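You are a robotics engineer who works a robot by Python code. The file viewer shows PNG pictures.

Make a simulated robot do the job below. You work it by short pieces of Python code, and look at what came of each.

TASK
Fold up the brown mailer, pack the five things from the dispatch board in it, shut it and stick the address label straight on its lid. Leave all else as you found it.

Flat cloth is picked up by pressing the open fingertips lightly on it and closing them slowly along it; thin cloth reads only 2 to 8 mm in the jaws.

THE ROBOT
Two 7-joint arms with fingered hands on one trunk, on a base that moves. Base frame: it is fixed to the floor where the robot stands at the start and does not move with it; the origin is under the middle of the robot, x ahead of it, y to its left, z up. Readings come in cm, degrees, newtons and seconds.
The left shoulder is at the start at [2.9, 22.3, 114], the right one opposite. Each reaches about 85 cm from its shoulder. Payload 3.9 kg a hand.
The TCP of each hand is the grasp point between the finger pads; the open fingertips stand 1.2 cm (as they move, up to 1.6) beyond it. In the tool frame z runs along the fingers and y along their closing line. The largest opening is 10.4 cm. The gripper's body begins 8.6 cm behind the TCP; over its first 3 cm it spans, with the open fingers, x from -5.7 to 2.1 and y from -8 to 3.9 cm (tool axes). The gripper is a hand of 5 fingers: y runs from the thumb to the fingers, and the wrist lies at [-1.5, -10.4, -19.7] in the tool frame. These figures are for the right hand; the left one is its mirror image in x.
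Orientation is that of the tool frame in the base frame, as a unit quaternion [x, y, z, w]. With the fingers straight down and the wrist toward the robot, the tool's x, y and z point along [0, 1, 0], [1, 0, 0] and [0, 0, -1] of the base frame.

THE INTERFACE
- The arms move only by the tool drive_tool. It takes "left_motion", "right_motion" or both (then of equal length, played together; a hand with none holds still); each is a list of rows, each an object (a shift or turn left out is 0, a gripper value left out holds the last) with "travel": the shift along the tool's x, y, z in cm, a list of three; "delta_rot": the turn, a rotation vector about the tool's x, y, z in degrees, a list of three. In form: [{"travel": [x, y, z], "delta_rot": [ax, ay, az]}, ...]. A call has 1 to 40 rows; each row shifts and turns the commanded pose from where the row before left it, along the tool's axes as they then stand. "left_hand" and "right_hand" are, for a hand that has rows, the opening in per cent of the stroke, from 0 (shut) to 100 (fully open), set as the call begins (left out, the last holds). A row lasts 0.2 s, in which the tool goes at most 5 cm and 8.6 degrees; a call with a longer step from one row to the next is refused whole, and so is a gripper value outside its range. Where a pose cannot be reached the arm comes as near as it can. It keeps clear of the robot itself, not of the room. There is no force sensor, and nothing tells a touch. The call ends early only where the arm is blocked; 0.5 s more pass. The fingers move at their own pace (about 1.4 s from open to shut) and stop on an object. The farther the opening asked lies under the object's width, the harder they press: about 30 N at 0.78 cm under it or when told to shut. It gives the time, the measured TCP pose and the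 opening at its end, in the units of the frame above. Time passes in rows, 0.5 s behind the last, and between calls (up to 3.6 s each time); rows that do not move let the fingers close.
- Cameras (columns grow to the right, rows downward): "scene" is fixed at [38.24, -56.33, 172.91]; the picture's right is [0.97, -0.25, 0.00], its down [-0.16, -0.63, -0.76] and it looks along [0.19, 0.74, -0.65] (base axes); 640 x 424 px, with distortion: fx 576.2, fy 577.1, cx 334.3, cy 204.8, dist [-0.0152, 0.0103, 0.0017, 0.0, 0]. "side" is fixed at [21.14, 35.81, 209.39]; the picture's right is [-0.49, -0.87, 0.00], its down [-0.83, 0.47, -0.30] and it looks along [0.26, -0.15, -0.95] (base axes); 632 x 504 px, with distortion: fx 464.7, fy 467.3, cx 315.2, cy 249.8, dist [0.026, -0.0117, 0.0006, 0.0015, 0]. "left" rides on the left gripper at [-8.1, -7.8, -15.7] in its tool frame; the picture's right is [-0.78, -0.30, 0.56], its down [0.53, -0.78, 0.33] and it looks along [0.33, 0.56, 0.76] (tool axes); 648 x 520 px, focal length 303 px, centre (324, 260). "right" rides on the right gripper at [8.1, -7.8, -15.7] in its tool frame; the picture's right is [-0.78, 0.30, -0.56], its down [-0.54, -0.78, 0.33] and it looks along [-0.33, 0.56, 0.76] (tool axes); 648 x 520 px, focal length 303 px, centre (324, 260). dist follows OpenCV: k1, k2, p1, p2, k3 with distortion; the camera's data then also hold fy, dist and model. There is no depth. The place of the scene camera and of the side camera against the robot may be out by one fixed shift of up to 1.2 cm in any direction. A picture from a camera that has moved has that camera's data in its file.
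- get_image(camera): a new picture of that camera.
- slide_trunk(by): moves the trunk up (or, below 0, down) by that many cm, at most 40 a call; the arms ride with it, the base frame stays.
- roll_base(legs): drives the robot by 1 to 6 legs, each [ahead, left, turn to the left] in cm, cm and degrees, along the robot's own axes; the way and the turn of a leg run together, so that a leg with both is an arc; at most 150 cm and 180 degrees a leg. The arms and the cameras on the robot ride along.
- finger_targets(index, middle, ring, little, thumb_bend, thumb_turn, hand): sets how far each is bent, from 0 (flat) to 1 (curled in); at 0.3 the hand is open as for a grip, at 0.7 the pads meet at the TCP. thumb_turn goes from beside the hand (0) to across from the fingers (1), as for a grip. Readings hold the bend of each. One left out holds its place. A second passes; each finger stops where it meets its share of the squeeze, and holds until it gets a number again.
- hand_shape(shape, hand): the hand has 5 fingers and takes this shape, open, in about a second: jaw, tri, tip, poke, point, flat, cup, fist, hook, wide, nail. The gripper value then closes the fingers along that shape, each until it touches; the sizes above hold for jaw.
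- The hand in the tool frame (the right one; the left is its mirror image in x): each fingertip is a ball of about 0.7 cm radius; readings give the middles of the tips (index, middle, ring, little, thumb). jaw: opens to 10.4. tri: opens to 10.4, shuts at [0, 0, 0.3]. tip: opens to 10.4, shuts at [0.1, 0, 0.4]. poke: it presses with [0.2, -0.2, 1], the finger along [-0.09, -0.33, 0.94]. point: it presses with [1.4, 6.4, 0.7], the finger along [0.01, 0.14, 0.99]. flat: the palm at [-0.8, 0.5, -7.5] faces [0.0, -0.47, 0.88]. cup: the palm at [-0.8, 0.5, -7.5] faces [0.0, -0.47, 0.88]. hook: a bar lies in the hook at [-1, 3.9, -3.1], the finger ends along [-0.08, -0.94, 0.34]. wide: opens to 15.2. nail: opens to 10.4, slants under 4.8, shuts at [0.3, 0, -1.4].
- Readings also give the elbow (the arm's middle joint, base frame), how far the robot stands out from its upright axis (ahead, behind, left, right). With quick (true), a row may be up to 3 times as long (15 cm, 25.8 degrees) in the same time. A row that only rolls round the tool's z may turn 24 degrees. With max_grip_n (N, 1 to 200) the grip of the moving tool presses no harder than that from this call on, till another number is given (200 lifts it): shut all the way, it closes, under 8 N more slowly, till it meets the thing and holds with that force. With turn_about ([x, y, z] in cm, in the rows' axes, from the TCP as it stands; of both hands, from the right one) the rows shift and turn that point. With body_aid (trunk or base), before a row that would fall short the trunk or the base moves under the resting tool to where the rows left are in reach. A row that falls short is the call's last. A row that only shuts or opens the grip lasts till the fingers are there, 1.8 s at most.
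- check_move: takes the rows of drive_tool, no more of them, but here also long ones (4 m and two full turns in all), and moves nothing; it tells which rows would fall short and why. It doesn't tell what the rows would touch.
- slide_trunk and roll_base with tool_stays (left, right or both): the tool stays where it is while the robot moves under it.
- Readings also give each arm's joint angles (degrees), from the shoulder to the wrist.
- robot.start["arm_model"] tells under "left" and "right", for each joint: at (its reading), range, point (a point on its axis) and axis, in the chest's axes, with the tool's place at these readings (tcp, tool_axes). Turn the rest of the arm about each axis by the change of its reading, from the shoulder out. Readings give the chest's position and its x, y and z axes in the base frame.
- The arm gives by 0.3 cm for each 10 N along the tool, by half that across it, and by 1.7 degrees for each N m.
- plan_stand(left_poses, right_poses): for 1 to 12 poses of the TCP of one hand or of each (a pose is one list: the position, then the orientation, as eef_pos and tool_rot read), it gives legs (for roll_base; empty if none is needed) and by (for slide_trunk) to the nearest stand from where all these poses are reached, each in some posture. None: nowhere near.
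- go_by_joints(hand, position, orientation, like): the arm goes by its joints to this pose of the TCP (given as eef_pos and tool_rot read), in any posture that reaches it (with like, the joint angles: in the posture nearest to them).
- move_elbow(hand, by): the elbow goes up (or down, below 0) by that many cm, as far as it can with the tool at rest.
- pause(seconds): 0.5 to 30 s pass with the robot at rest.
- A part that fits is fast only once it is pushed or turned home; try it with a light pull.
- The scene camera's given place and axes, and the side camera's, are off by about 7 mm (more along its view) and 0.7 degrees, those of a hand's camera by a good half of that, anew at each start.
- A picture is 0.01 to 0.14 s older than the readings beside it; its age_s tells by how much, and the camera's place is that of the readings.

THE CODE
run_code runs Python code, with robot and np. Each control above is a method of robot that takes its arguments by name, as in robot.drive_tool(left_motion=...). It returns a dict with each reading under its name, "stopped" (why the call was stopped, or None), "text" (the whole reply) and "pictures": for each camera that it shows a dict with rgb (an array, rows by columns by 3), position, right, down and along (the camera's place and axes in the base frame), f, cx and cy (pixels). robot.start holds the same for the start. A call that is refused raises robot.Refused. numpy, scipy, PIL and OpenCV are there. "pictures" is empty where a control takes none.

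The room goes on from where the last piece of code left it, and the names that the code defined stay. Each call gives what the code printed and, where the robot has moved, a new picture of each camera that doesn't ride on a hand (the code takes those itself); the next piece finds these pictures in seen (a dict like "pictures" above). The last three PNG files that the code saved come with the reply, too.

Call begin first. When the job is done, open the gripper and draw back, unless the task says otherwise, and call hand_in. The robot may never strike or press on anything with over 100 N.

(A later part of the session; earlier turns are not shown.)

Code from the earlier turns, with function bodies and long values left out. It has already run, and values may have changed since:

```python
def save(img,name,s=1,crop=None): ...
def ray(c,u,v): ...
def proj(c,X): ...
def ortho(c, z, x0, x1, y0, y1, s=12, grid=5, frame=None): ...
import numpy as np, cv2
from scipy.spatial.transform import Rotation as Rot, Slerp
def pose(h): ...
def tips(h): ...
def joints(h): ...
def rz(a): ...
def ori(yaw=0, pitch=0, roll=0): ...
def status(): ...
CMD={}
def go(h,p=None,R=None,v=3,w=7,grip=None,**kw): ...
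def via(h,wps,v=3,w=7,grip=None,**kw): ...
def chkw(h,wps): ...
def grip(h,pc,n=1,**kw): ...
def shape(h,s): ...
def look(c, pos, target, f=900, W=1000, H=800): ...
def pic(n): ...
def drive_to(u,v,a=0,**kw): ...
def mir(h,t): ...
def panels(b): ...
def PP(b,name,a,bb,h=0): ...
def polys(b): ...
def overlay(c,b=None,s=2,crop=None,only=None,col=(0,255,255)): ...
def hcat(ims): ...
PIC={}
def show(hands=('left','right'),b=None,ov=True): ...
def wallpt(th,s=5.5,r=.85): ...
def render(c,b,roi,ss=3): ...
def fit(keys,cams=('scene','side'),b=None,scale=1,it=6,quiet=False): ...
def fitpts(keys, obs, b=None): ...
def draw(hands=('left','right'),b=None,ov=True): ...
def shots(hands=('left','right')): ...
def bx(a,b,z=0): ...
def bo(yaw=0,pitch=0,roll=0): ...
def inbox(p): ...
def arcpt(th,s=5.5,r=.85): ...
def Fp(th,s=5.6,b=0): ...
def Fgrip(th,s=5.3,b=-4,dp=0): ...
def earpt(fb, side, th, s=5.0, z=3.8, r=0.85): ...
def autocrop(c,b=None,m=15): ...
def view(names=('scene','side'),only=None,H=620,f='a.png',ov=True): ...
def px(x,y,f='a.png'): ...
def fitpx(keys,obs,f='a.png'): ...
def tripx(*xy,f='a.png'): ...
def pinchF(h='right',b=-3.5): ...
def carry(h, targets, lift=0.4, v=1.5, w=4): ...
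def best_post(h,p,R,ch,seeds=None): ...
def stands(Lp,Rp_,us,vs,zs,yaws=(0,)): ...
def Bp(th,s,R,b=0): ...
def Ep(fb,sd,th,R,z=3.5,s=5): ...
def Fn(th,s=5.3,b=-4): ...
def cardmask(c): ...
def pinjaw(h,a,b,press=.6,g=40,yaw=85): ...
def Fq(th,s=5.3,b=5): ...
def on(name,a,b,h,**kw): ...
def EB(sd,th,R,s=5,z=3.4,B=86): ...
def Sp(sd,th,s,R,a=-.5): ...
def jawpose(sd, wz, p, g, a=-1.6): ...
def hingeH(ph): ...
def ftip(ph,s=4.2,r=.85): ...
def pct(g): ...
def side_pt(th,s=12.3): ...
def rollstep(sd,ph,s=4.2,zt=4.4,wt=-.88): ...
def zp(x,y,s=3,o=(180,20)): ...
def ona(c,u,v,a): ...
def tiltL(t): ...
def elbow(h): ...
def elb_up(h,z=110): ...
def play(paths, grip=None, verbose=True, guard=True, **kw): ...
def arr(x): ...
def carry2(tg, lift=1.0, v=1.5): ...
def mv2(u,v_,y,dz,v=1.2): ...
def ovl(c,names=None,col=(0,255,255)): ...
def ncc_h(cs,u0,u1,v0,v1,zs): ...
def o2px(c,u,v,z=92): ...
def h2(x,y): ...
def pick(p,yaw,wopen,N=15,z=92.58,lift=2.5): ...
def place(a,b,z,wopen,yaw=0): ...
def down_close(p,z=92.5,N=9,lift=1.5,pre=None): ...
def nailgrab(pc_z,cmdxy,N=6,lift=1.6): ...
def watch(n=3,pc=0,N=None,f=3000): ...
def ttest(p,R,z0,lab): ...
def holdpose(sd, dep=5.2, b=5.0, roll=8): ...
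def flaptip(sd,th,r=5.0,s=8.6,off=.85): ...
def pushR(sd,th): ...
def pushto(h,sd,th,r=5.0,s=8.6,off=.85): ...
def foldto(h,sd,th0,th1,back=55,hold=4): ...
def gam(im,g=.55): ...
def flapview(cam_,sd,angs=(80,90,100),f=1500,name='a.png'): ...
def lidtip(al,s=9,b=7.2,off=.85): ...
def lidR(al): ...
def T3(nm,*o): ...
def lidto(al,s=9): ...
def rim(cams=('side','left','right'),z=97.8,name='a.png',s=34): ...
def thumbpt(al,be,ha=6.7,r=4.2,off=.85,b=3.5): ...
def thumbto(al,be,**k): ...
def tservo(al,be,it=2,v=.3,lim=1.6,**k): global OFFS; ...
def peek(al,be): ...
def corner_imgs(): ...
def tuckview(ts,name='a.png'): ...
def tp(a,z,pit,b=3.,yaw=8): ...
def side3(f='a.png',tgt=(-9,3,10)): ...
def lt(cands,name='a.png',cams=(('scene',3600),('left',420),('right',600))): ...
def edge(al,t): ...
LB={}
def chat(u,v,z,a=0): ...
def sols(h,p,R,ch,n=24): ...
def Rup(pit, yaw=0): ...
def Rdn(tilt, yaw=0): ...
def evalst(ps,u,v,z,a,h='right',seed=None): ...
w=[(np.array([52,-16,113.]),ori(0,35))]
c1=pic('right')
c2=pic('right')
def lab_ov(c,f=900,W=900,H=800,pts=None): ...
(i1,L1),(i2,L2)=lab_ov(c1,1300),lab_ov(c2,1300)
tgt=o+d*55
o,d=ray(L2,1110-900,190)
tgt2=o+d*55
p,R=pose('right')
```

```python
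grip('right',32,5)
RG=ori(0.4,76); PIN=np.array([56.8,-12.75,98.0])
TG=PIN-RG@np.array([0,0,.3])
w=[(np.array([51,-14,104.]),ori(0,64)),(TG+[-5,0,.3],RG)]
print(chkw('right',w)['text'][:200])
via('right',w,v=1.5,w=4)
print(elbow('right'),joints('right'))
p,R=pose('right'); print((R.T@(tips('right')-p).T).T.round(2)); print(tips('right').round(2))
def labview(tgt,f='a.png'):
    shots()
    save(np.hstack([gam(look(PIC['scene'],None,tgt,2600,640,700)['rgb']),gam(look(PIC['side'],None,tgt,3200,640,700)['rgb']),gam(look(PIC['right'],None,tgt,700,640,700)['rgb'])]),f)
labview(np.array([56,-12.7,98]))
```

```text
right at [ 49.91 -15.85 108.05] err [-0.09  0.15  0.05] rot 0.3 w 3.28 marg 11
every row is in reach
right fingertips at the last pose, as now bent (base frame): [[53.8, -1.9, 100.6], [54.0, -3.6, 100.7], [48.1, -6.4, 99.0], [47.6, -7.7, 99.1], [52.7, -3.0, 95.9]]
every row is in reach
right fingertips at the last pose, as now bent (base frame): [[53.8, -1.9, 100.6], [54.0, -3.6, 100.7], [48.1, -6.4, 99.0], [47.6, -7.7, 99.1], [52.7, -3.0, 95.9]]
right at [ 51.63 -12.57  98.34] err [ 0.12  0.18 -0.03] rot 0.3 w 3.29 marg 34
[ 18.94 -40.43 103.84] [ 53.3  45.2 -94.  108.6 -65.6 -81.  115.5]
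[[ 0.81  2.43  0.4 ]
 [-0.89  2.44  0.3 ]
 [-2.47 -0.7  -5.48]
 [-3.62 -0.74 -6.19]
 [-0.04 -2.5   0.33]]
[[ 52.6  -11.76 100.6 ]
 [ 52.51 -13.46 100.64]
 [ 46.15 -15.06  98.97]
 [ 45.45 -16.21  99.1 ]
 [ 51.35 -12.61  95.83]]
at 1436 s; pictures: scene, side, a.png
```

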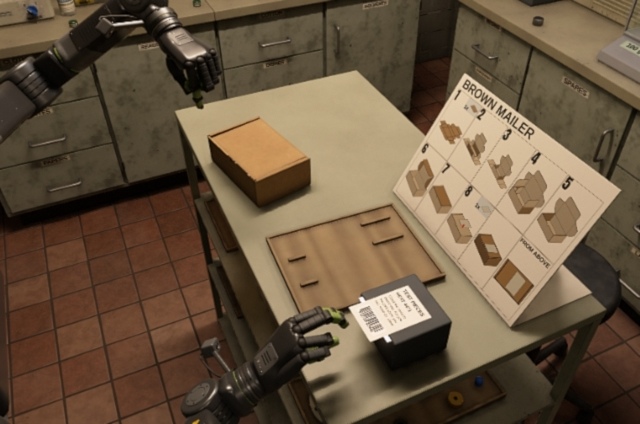

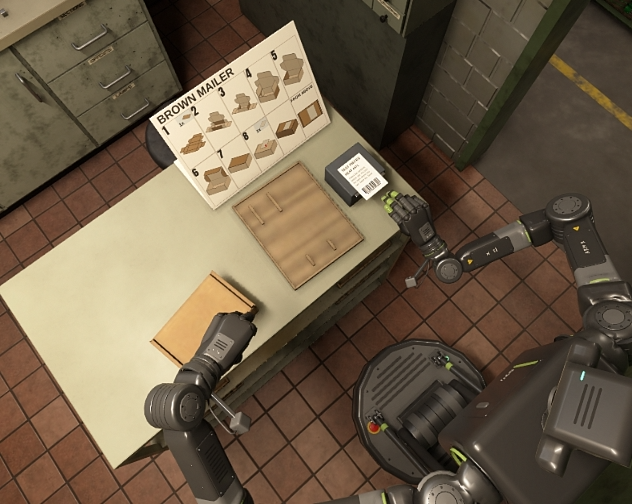

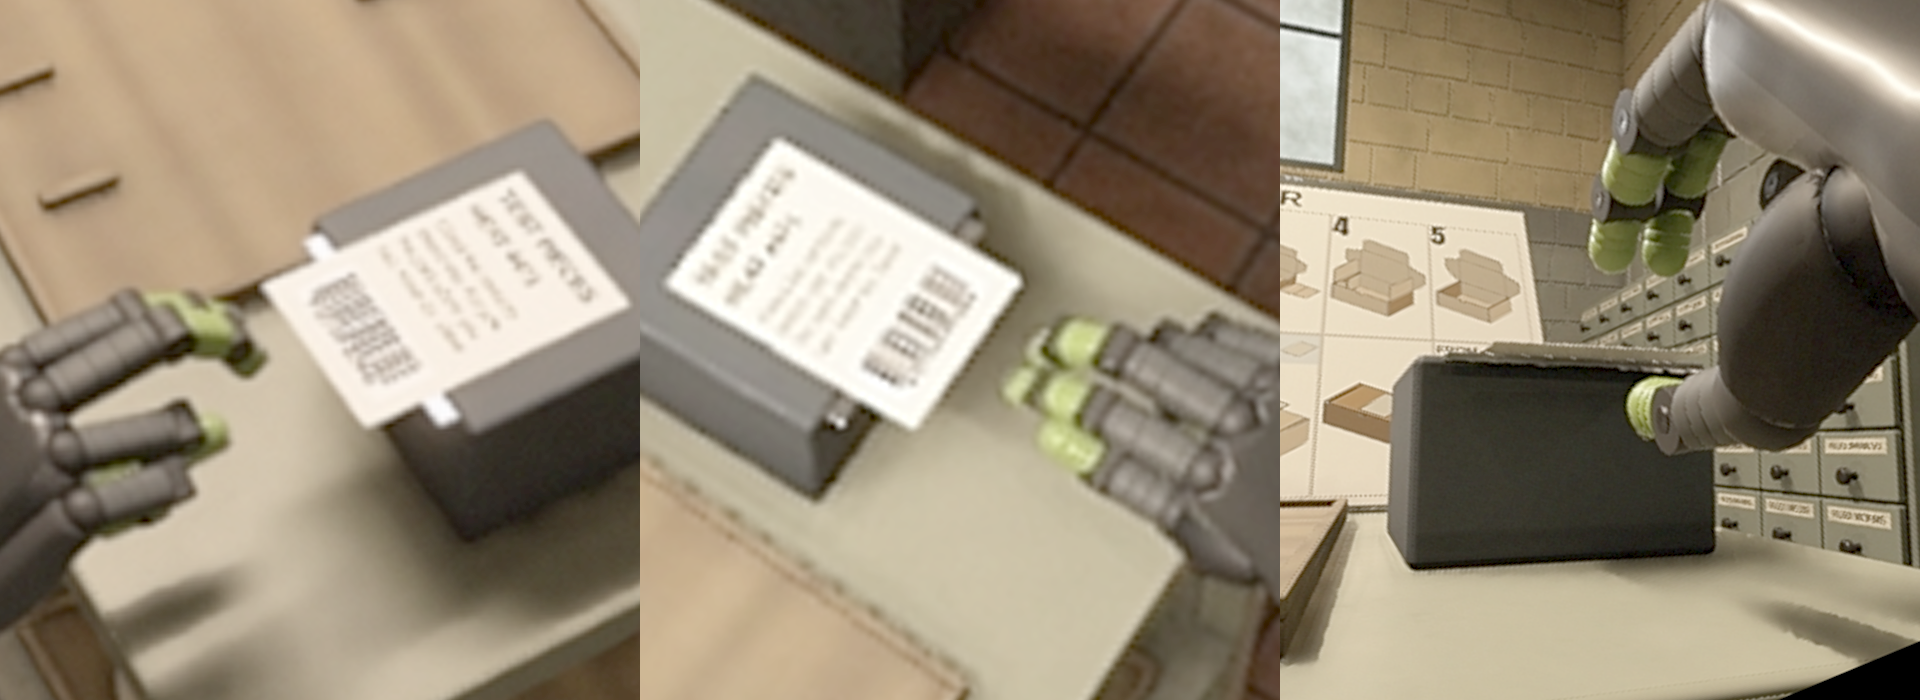

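```python
go('right',TG+[-.1,-.15,0],RG,v=.7)
print(tips('right').round(2))
shots()
i1,L1=lab_ov(PIC['right'],1200,950,700)
save(np.hstack([gam(i1),gam(look(PIC['scene'],None,PIN,4000,900,700)['rgb'])]),'a.png')
```

```text
right at [ 56.43 -12.64  98.26] err [0.02 0.27 0.19] rot 0.2 w 3.29 marg 39
[[ 57.4  -11.82 100.52]
 [ 57.32 -13.52 100.55]
 [ 50.95 -15.13  98.92]
 [ 50.26 -16.28  99.05]
 [ 56.14 -12.68  95.75]]
at 1438 s; pictures: scene, side, a.png
```

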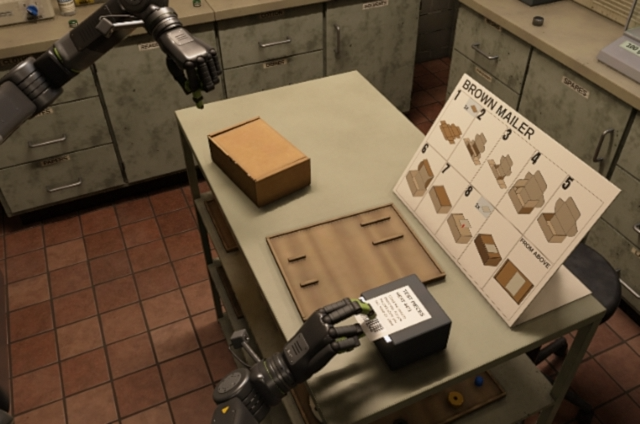

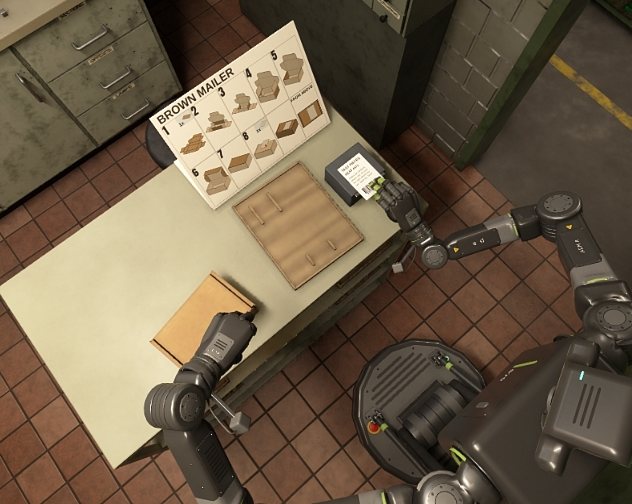

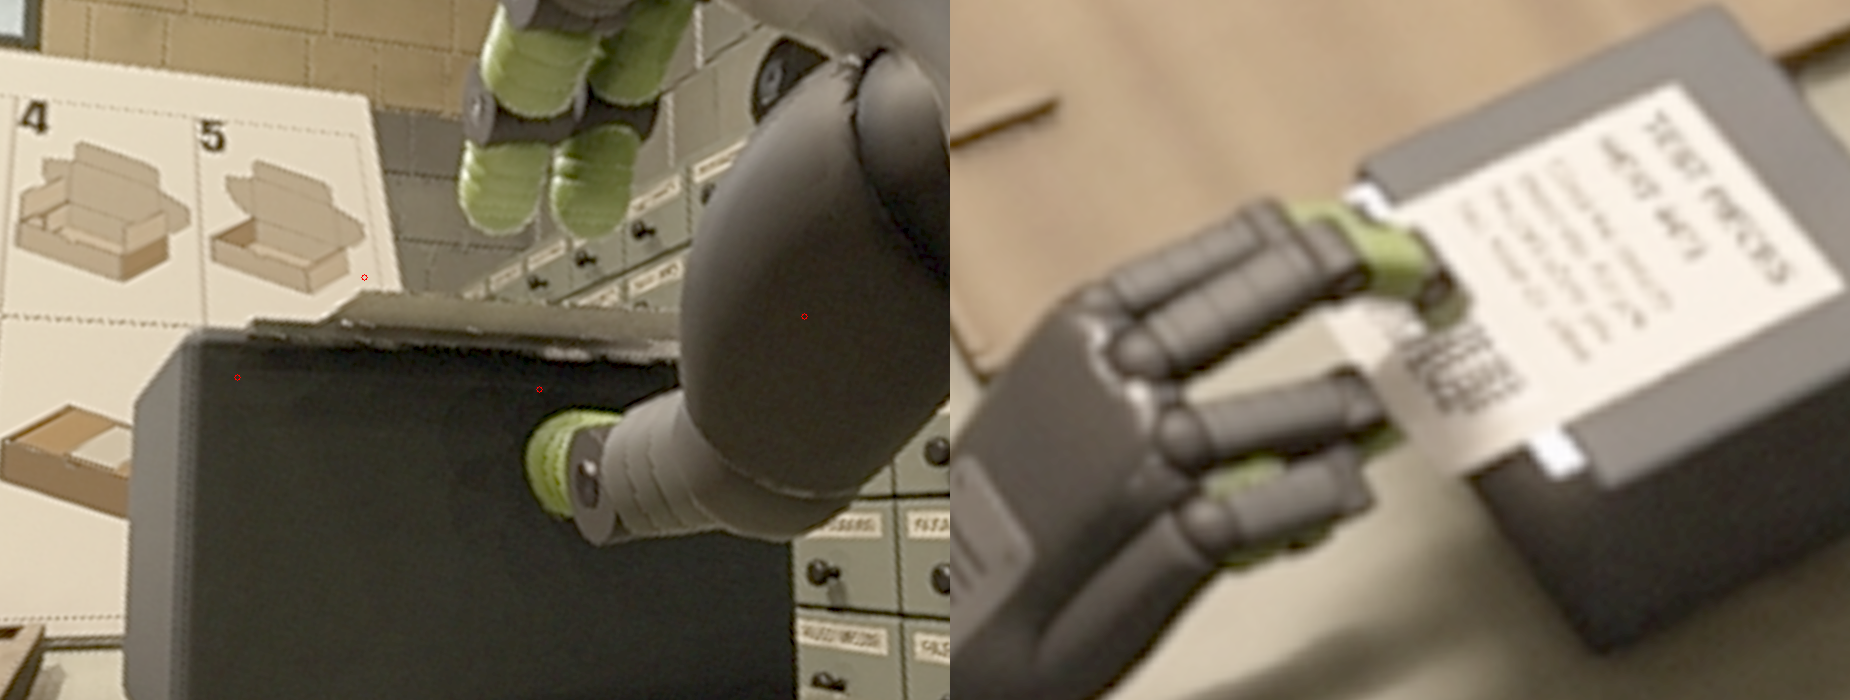

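```python
go('right',CMD['right'][0]+[.15,-.05,-.25],RG,v=.3)
grip('right',12,3,max_grip_n=10)
print(tips('right').round(2))
grip('right',0,6,max_grip_n=10)
print(tips('right').round(2))
shots()
i1,L1=lab_ov(PIC['right'],1200,950,700)
save(np.hstack([gam(i1),gam(look(PIC['scene'],None,PIN,4000,900,700)['rgb'])]),'a.png')
```

```text
right at [ 56.56 -12.76  97.85] err [-0.    0.19  0.03] rot 0.2 w 3.29 marg 39
right at [ 56.59 -12.72  97.83] err [0.03 0.24 0.01] rot 0.2 w 1.05 marg 39
[[ 57.29 -11.95  99.01]
 [ 57.25 -13.55  98.96]
 [ 51.12 -15.22  98.49]
 [ 50.33 -16.39  98.55]
 [ 56.57 -12.76  96.48]]
right at [ 56.68 -12.65  97.95] err [0.12 0.3  0.13] rot 0.1 w 0.02 marg 39
[[ 57.27 -11.75  98.55]
 [ 57.22 -13.55  98.5 ]
 [ 50.45 -15.09  98.78]
 [ 49.84 -16.25  98.92]
 [ 56.7  -12.64  97.36]]
at 1442 s; pictures: scene, side, a.png
```

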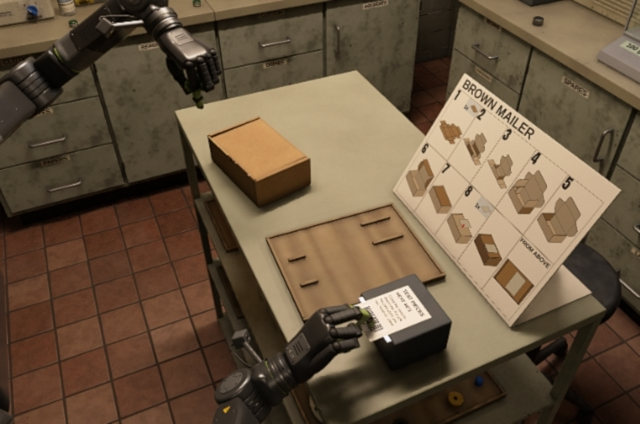

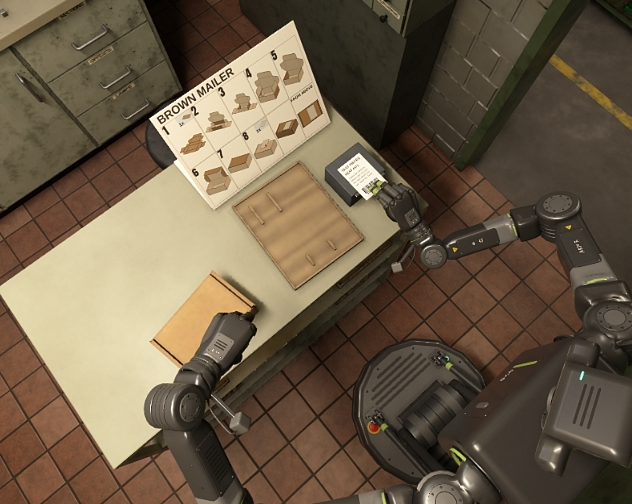

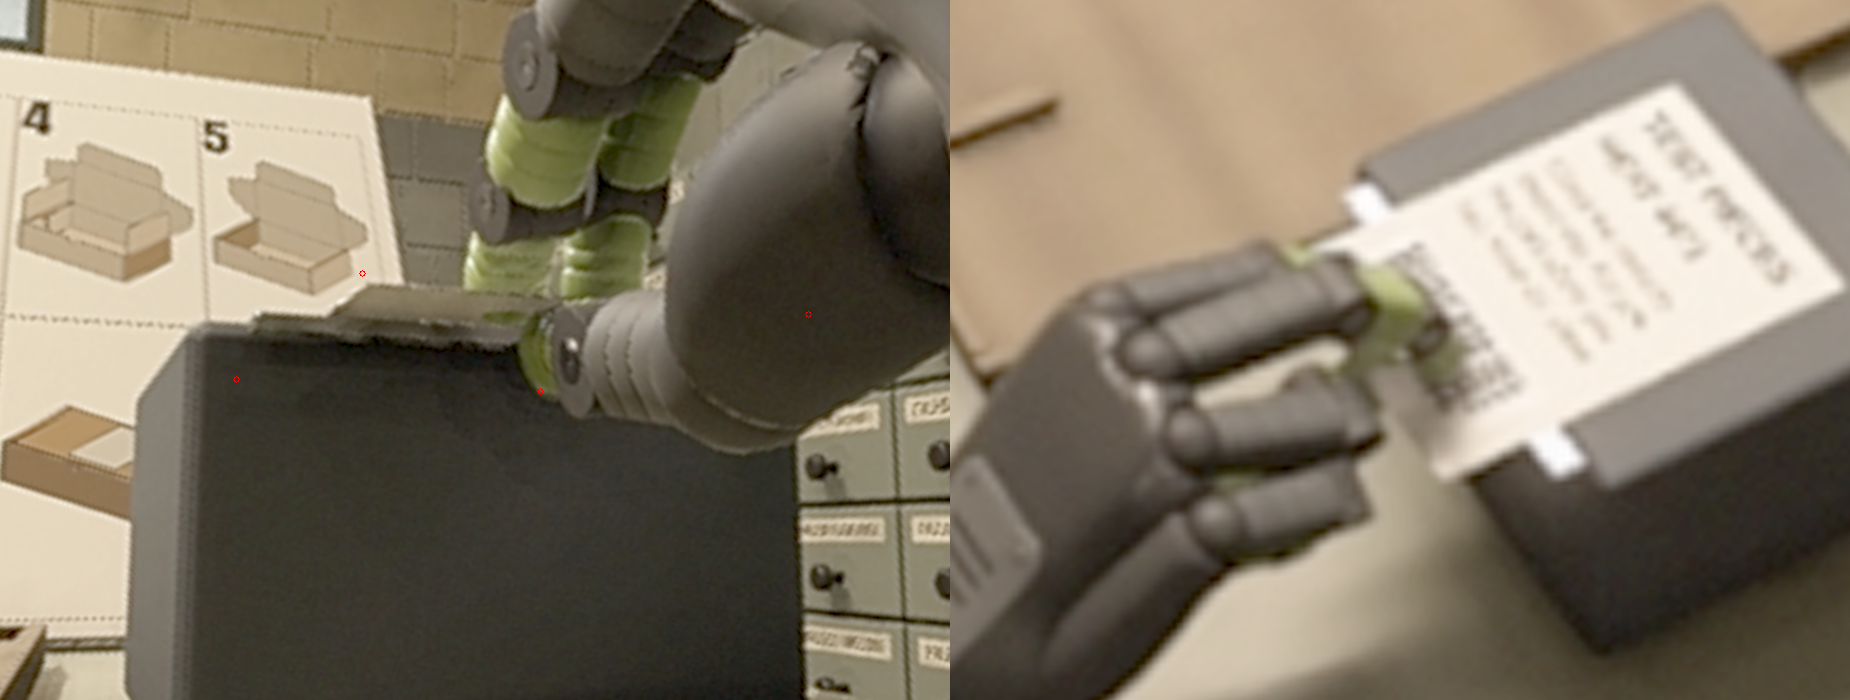

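```python
go('right',CMD['right'][0]+[-1.5,0,.7],RG,v=.3)
print(tips('right').round(2))
shots()
def lv2(tgt):
    i1,L1=lab_ov(PIC['right'],900,620,700); i2,L2=lab_ov(PIC['scene'],3000,640,700); i3,L3=lab_ov(PIC['side'],4000,640,700)
    save(np.hstack([gam(i1),i2,i3]),'a.png')
lv2(PIN)
```

```text
right at [ 55.01 -12.71  98.6 ] err [-0.05  0.25  0.08] rot 0.2 w 0.02 marg 38
[[ 55.56 -11.77  99.  ]
 [ 55.5  -13.56  99.  ]
 [ 48.62 -15.21  99.72]
 [ 47.99 -16.51  99.74]
 [ 55.03 -12.7   98.01]]
at 1443 s; pictures: scene, side, a.png
```

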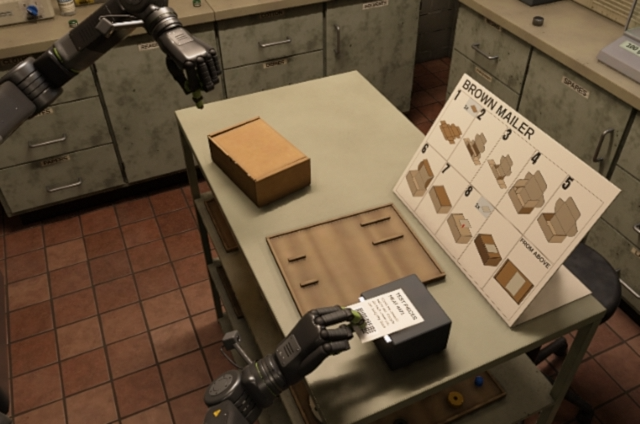

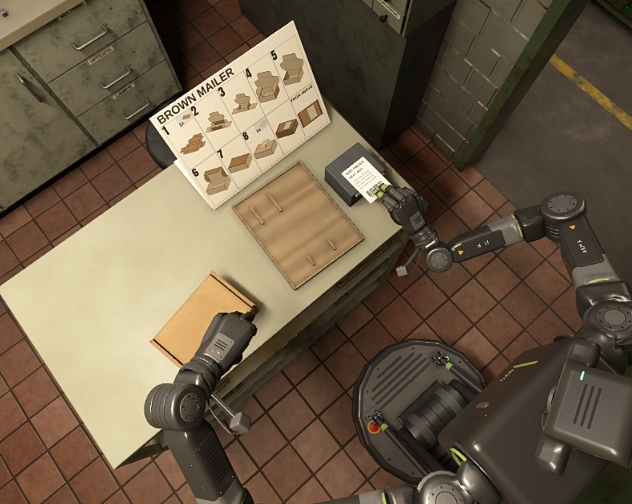

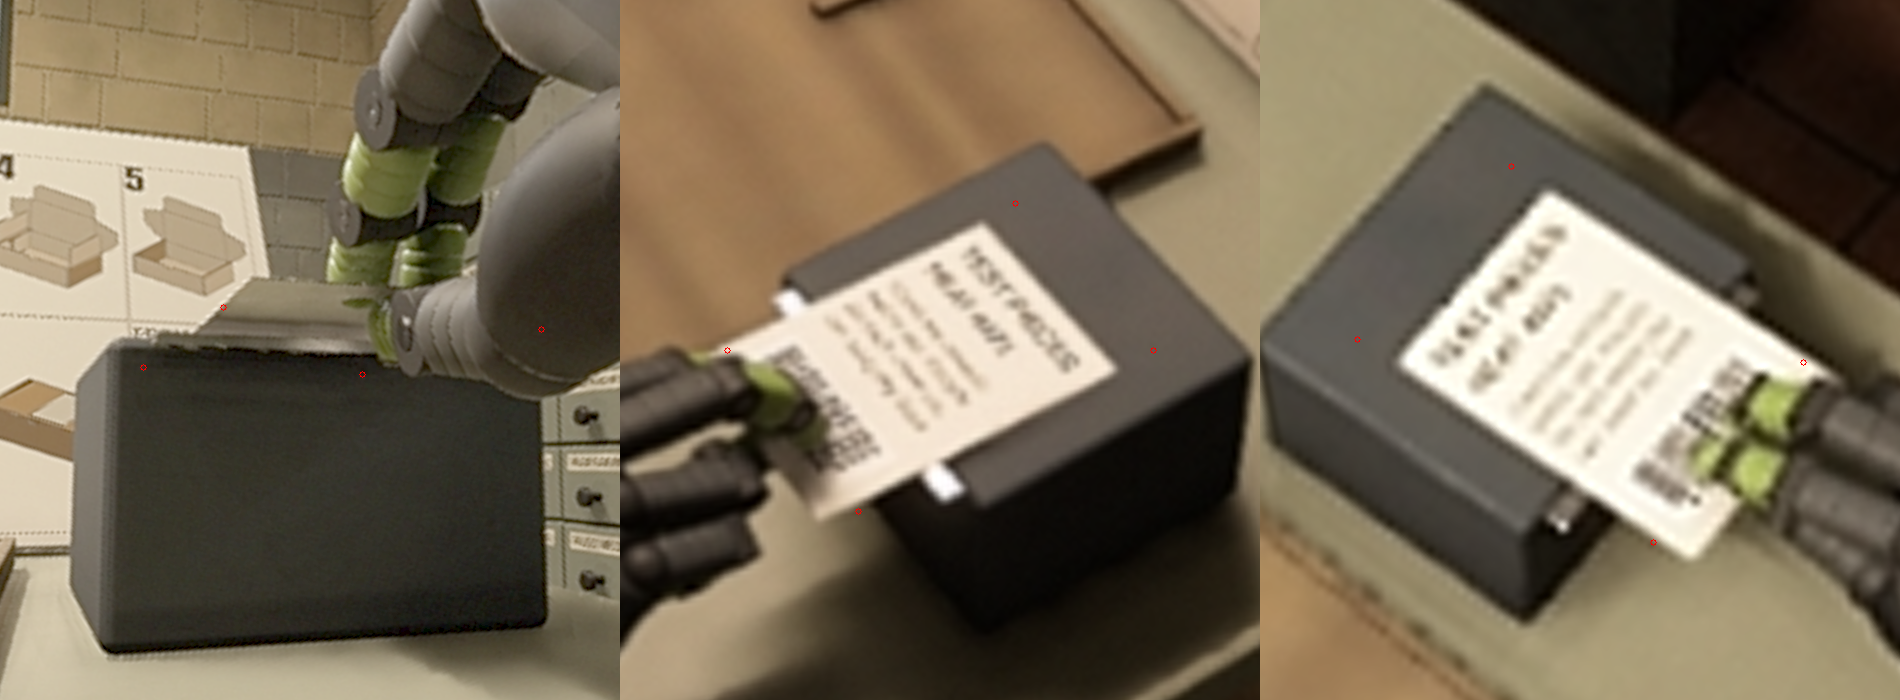

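```python
go('right',CMD['right'][0]+[-2,0,2.5],RG,v=.5)
print(tips('right').round(2))
go('right',CMD['right'][0]+[-1,0,4.5],RG,v=.8)
p,R=pose('right'); print((R.T@(tips('right')-p).T).T.round(2))
shots()
labview(p+[4,0,-2])
```

```text
right at [ 53.07 -12.9  101.13] err [0.01 0.05 0.11] rot 0.2 w 0.02 marg 34
[[ 53.62 -12.09 101.61]
 [ 53.56 -13.76 101.53]
 [ 46.68 -15.44 102.3 ]
 [ 46.05 -16.7  102.27]
 [ 53.09 -12.89 100.54]]
right at [ 52.   -12.69 105.59] err [-0.06  0.26  0.07] rot 0.2 w 0.02 marg 26
[[ 0.81  0.6   0.42]
 [-0.86  0.51  0.37]
 [-2.5  -0.43 -6.5 ]
 [-3.76 -0.61 -7.11]
 [ 0.01 -0.57  0.16]]
at 1447 s; pictures: scene, side, a.png
```

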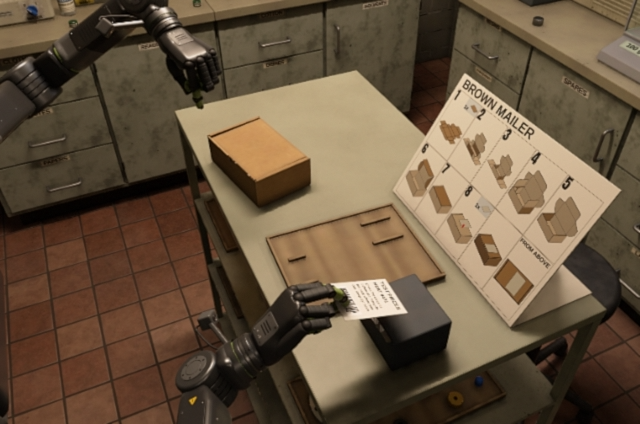

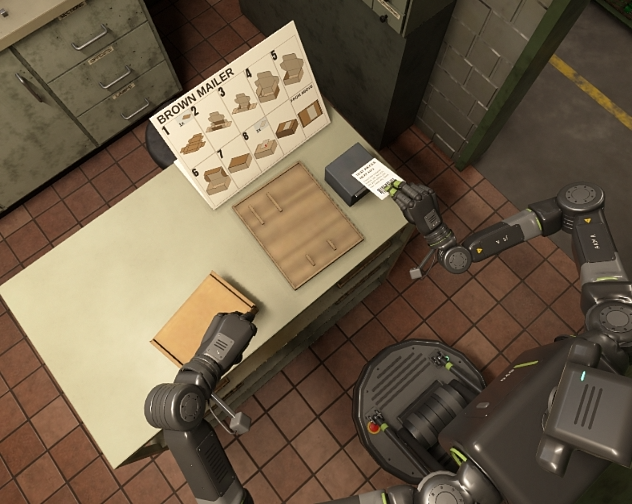

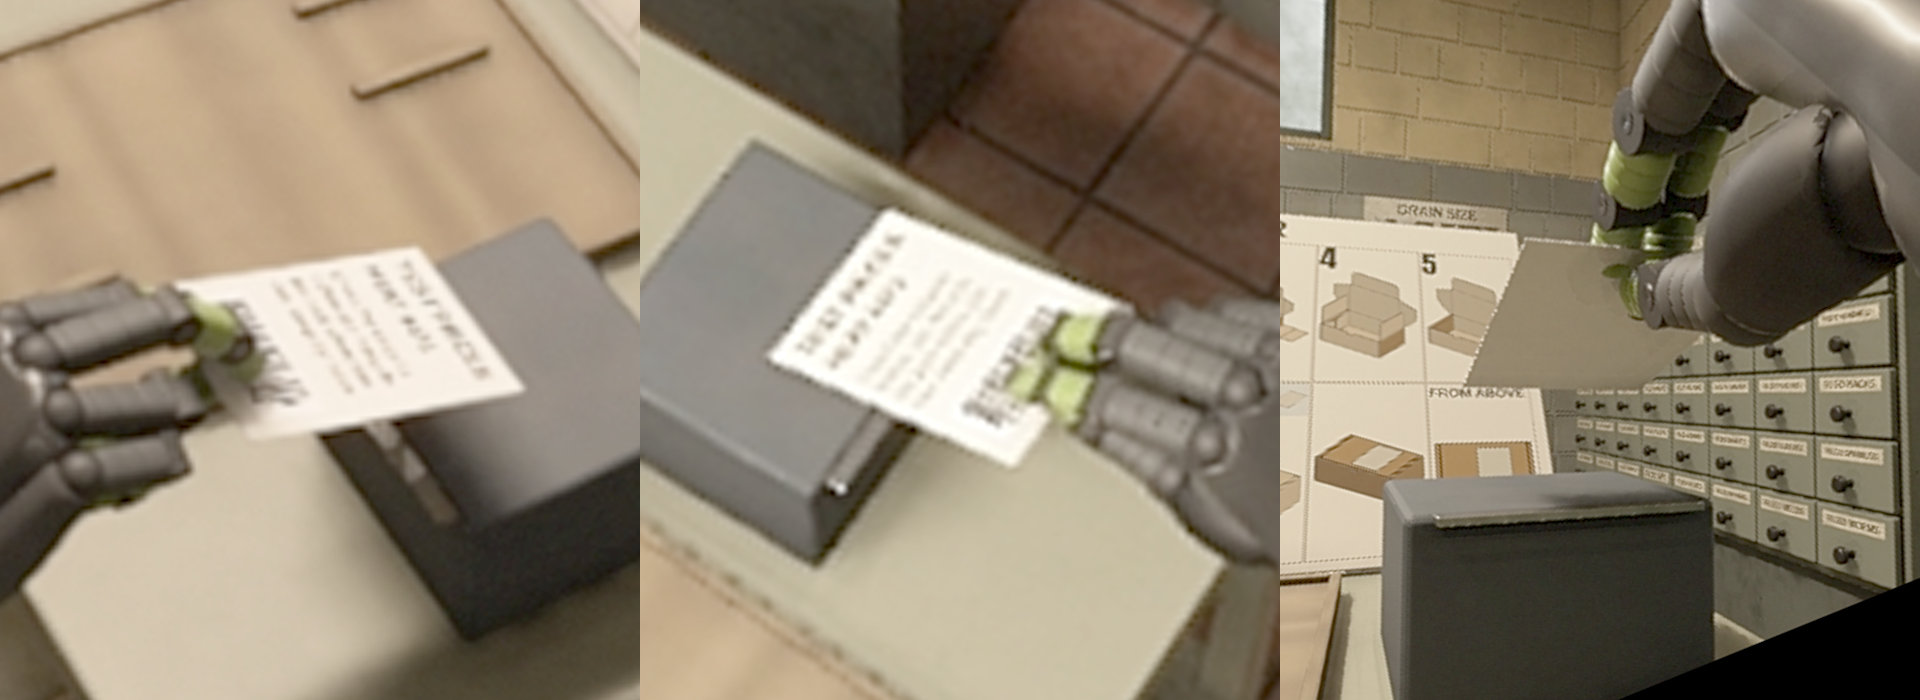

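```python
from scipy.optimize import least_squares
LC={'FL':np.array([5.74,3.875,0]),'FR':np.array([5.74,-3.875,0]),'NR':np.array([-5.74,-3.875,0]),'NL':np.array([-5.74,3.875,0])}
def labR(x): return rz(x[3])@Rot.from_euler('y',x[4],degrees=True).as_matrix()@Rot.from_euler('x',x[5],degrees=True).as_matrix()
def labpts(x): return np.array([x[:3]+labR(x)@LC[k] for k in ('FL','FR','NR','NL')])
def labfit(obs,x0):
    def f(x):
        out=[]
        for c,k,u,v in obs:
            o,d=ray(c,u,v); q=x[:3]+labR(x)@LC[k]-o; out+=list(q-d*(q@d))
        return out
    s=least_squares(f,x0); print('fit',s.x.round(2),'res',np.linalg.norm(s.fun.reshape(-1,3),axis=1).round(2)); return s.x
tg=p+[4,0,-2]
Vc,Vs,Vr=look(PIC['scene'],None,tg,2600,640,700),look(PIC['side'],None,tg,3200,640,700),look(PIC['right'],None,tg,700,640,700)
obs=[(Vc,'FL',417,246),(Vc,'FR',525,388),(Vc,'NR',250,439),(Vs,'FL',126,357),(Vs,'FR',246,208),(Vs,'NL',374,466),(Vr,'NL',241,239),(Vr,'FL',184,386),(Vr,'FR',353,390)]
x=labfit(obs,np.array([56,-12.7,103.5,0,25,0.]))
print(labpts(x).round(2))
INH=(R.T@(x[:3]-p),R.T@labR(x)); print(INH[0].round(2)); print(INH[1].round(3))
```

```text
fit [ 56.66 -12.82 104.15  -0.84  18.4    0.54] res [0.15 0.08 0.03 0.04 0.02 0.05 0.04 0.23 0.31]
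[[ 62.17  -9.03 102.37]
 [ 62.04 -16.78 102.3 ]
 [ 51.14 -16.62 105.93]
 [ 51.28  -8.87 105.99]]
[-0.16 -0.26  4.87]
[[-0.02  1.   -0.01]
 [-0.07  0.01  1.  ]
 [ 1.    0.02  0.07]]
at 1447 s; pictures: none, as the robot has not moved
```

```python
go('right',CMD['right'][0]+[2,0,5],RG,v=1)
drive_to(0,47,-8)
print(status())
p,R=pose('right'); print((R.T@(tips('right')-p).T).T.round(2))
shots()
rim(('side','scene'),z=97.85,s=36)
```

```text
right at [ 54.06 -12.88 110.45] err [ 0.    0.07 -0.07] rot 0.1 w 0.02 marg 25
base [ 0.34 46.87 -8.3 ]
left p [ 50.37  69.69 116.72] z [ 0.07 -0.3  -0.95] y [ 0.2  -0.93  0.31] w 0.02 q [ 74.8  63.8 -41.2  87.4 120.1 -83.6 -41.9] elb [ 24.06  95.11 116.12]
right p [ 53.13  22.37 110.62] z [ 0.96 -0.14 -0.24] y [ 0.24 -0.03  0.97] w 0.02 q [ 66.3  49.2 -87.8 118.9 -48.7 -75.1 104.2] elb [ 15.87  -1.89 109.64]
chest [ -2.02  47.14 119.38] robot [ 0.34 46.87] 2.3 trunk [-30.8, 8.3] t 1452.8
None
[[ 0.81  0.6   0.42]
 [-0.86  0.51  0.37]
 [-2.5  -0.43 -6.5 ]
 [-3.76 -0.61 -7.11]
 [ 0.01 -0.57  0.16]]
at 1453 s; pictures: scene, side, a.png
```

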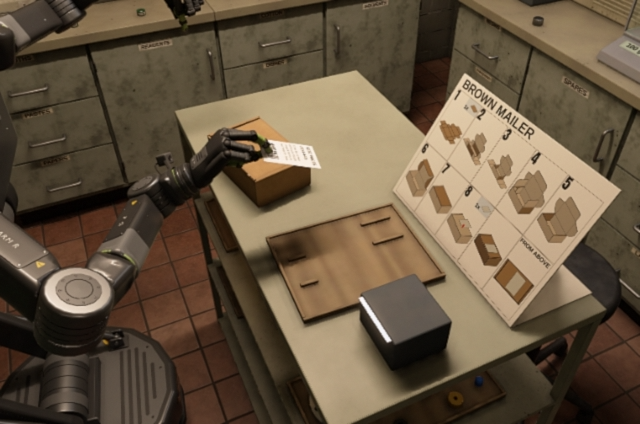

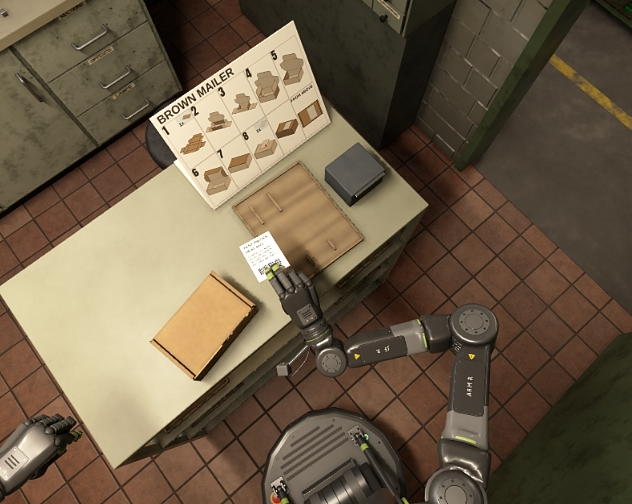

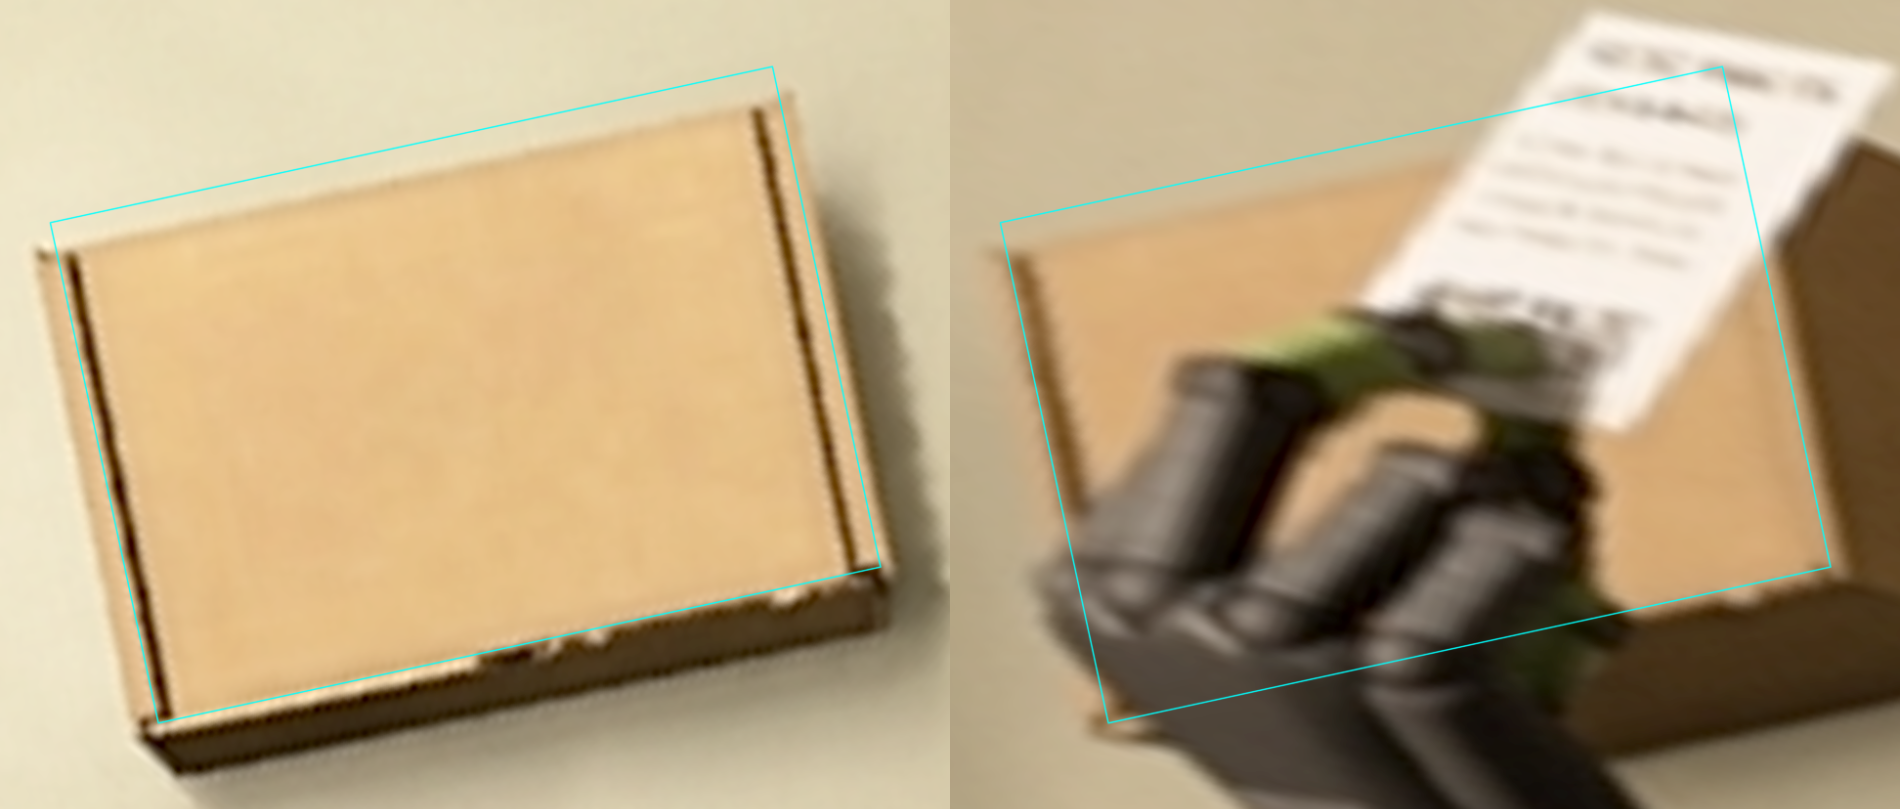

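```python
LID=np.array([57.27,41.89,97.88]); LY=11.8
def lx(a,b,h=0): return LID+rz(LY)@np.array([a,b,h])
def inlid(p): return rz(-LY)@(np.asarray(p)-LID)
def labtarget(h,b=-1.6,tilt=18.4,af=5.74,dy=0):
    Rl=labR(np.array([0,0,0,LY+dy,tilt,0.])); c=lx(af,b,h)-Rl@np.array([5.74,0,0])
    Rh=Rl@INH[1].T; return c-Rh@INH[0],Rh
w=[labtarget(7),labtarget(2.5)]
print(chkw('right',w)['text'][:120])
RLp=ori(LY-75,20)
PKl=np.array([-0.21,0.24,0.33])
def lpoke(a,b,h,R=None):
    R=RLp if R is None else R
    return lx(a,b,h)-R@PKl,R
wl=[lpoke(4,8,14),lpoke(4.3,-1.6,1)]
print(chkw('left',wl)['text'][:120])
print(evalst(w,0.3,46.9,119.5,-8.3,seed=joints('right')))
print(evalst(wl,0.3,46.9,119.5,-8.3,h='left',seed=joints('left')))
```

```text
every row is in reach
right fingertips at the last pose, as now bent (base frame): [[45.3, 49.5, 104.1], [46.0, 47.9, 104.1], [40.2, 43.7, 104.8], [40.1, 42.3, 104.8], [45.2, 48.6, 103.1]]
every row is in reach
right fingertips at the last pose, as now bent (base frame): [[45.3, 49.5, 104.1], [46.0, 47.9, 10
every row is in reach
left fingertips at the last pose, as now bent (base frame): [[53.1, 52.0, 98.8], [52.7, 54.4, 103.3], [53.6, 55.8, 104.0], [54.3, 56.9, 104.6], [51.7, 53.3, 102.8]]
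every row is in reach
left fingertips at the last pose, as now bent (base frame): [[53.1, 52.0, 98.8], [52.7, 54.4, 103.
[([65.0, 36.0, -92.0, 115.0, -55.0, -68.0, 107.0], 29.0, [24.0, 4.0, 107.0], 0.0), ([61.0, 35.0, -94.0, 110.0, -61.0, -69.0, 112.0], 34.0, [23.0, 5.0, 105.0], 0.0)]
[([80.0, 37.0, -56.0, 83.0, 93.0, -60.0, -19.0], 55.0, [33.0, 85.0, 115.0], 0.0), ([70.0, 24.0, -63.0, 73.0, 84.0, -46.0, -22.0], 47.0, [34.0, 78.0, 109.0], 0.0)]
at 1453 s; pictures: scene, side
```

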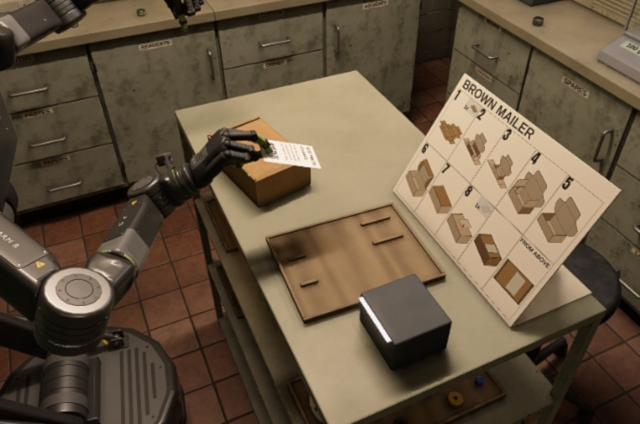

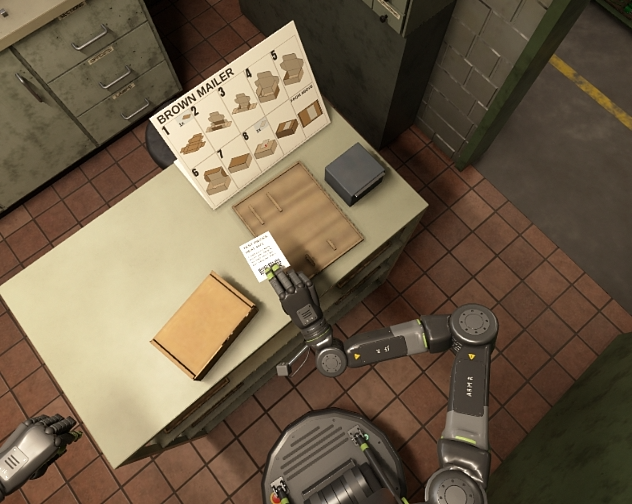

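```python
via('right',w,v=1.5,w=3)
via('left',[lpoke(7,8,9)],v=2.5)
print(status())
def predlab():
    p,R=pose('right'); c=p+R@INH[0]; Rl=R@INH[1]
    return np.array([c+Rl@LC[k] for k in ('FL','FR','NR','NL')])
VW={}
def lidview(pts=None,cams=(('scene',4200),('side',5200),('left',750)),f='a.png',W=640,H=720):
    shots(); pts=predlab() if pts is None else pts; out=[]
    lidc=np.array([lx(6.75,9.85),lx(6.75,-9.85),lx(-6.75,-9.85),lx(-6.75,9.85)])
    for n,ff in cams:
        Lk=look(PIC[n],None,lx(0,-1.5,2),ff,W,H); VW[n]=Lk; im=Lk['rgb'].copy()
        for q in proj(Lk,pts): cv2.circle(im,tuple(np.round(q).astype(int)),3,(255,0,0),1)
        for q in proj(Lk,lidc): cv2.circle(im,tuple(np.round(q).astype(int)),3,(0,255,255),1)
        out.append(im)
    save(np.hstack(out),f)
lidview(); print(np.array([inlid(q) for q in predlab()]).round(2))
```

```text
right at [ 53.26  39.51 103.66] err [-0.06  0.02  0.03] rot 0.3 w 0.02 marg 36
left at [ 62.56  51.52 107.17] err [ 0.03 -0.03  0.06] rot 0.4 w 0.02 marg 57
left p [ 62.56  51.52 107.17] z [ 0.15 -0.3  -0.94] y [ 0.42 -0.84  0.34] w 0.02 q [ 73.7  38.3 -53.8  78.1  93.2 -58.3 -26.1] elb [ 33.51  83.49 112.22]
right p [ 53.11  39.6  103.61] z [ 0.94  0.21 -0.25] y [0.24 0.06 0.97] w 0.02 q [ 61.6  31.4 -93.8 107.6 -61.1 -65.9 112.5] elb [ 21.43   5.47 104.73]
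chest [ -2.03  46.99 119.39] robot [ 0.34 46.88] 2.3 trunk [-30.8, 8.3] t 1459.9
None
[[ 5.57  2.37  2.42]
 [ 5.53 -5.38  2.43]
 [-5.35 -5.33  6.11]
 [-5.31  2.42  6.1 ]]
at 1460 s; pictures: scene, side, a.png
```

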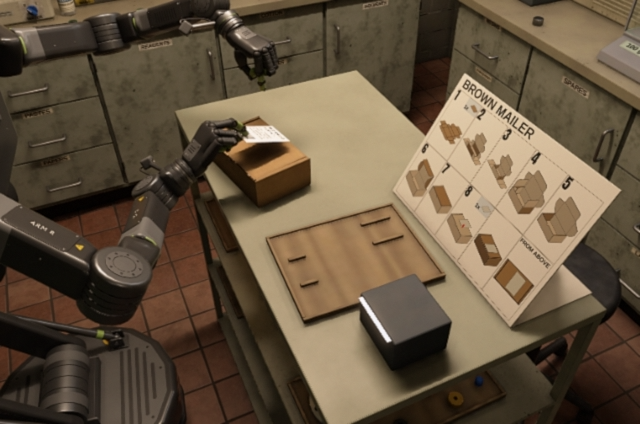

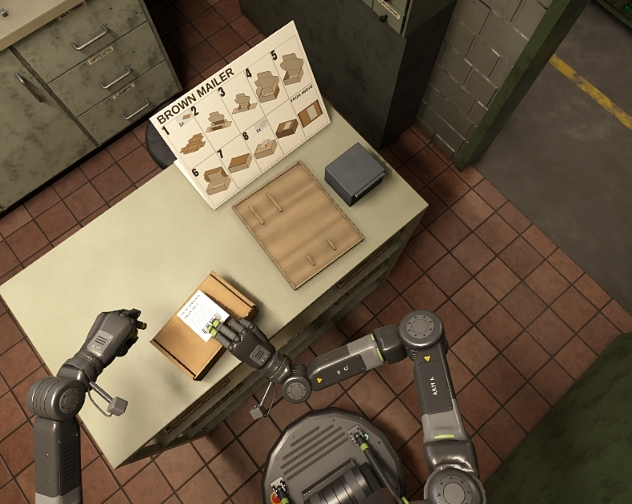

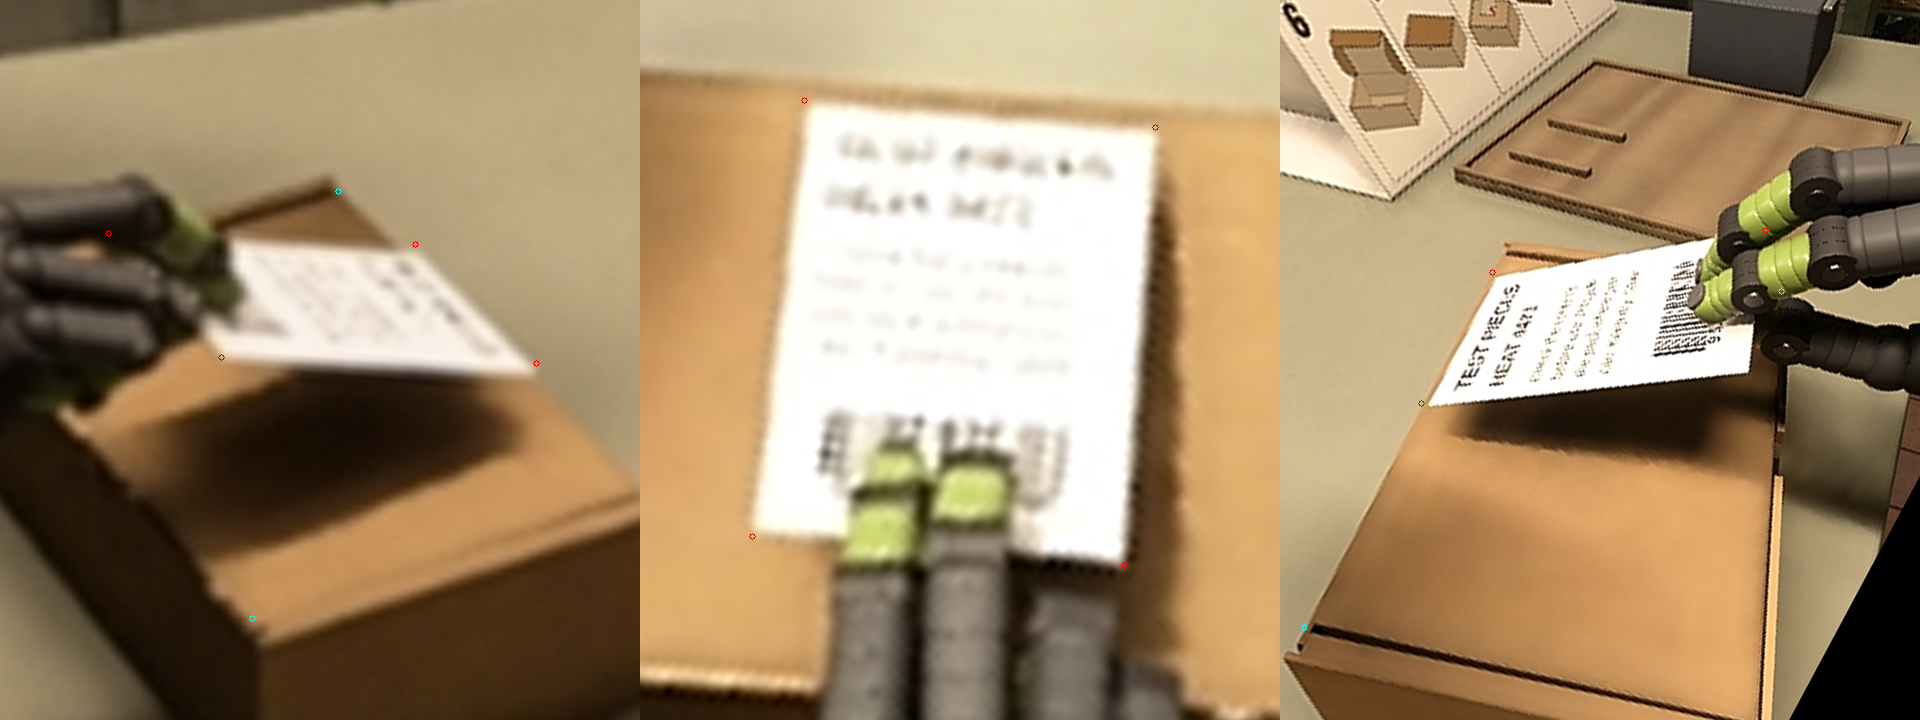

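```python
Vc,Vs,Vl=VW['scene'],VW['side'],VW['left']
obs=[(Vc,'FL',413,252),(Vc,'FR',533,378),(Vc,'NR',224,362),(Vs,'FL',168,106),(Vs,'FR',517,129),(Vs,'NR',483,565),(Vs,'NL',113,533),(Vl,'FL',148,407),(Vl,'FR',217,277),(Vl,'NL',470,373)]
x=labfit(obs,np.r_[predlab().mean(0),LY,18,0])
print(np.array([inlid(q) for q in labpts(x)]).round(2))
def lidortho(n,h=0,s=34):
    im=ortho(PIC[n],LID[2]+h,-10,10,-13,13,s,0,frame=(LID[:2],LY)).copy()
    X=np.array([(6.75,9.85),(6.75,-9.85),(-6.75,-9.85),(-6.75,9.85)])
    uv=np.c_[(13-X[:,1])*s,(10-X[:,0])*s]; cv2.polylines(im,[np.round(uv*16).astype(np.int32)],True,(0,255,255),1,cv2.LINE_AA,4)
    return im
save(np.hstack([lidortho('left'),lidortho('side')]),'a.png')
save(gam(look(PIC['right'],None,lx(-3,-1.5,3),900,1200,700)['rgb']),'b.png')
```

```text
fit [ 57.65  40.39 101.97  11.48  20.15   0.65] res [0.05 0.11 0.08 0.04 0.17 0.09 0.06 0.1  0.08 0.06]
[[ 5.49  2.3   2.16]
 [ 5.42 -5.45  2.07]
 [-5.36 -5.39  6.03]
 [-5.29  2.36  6.11]]
at 1460 s; pictures: a.png, b.png
```

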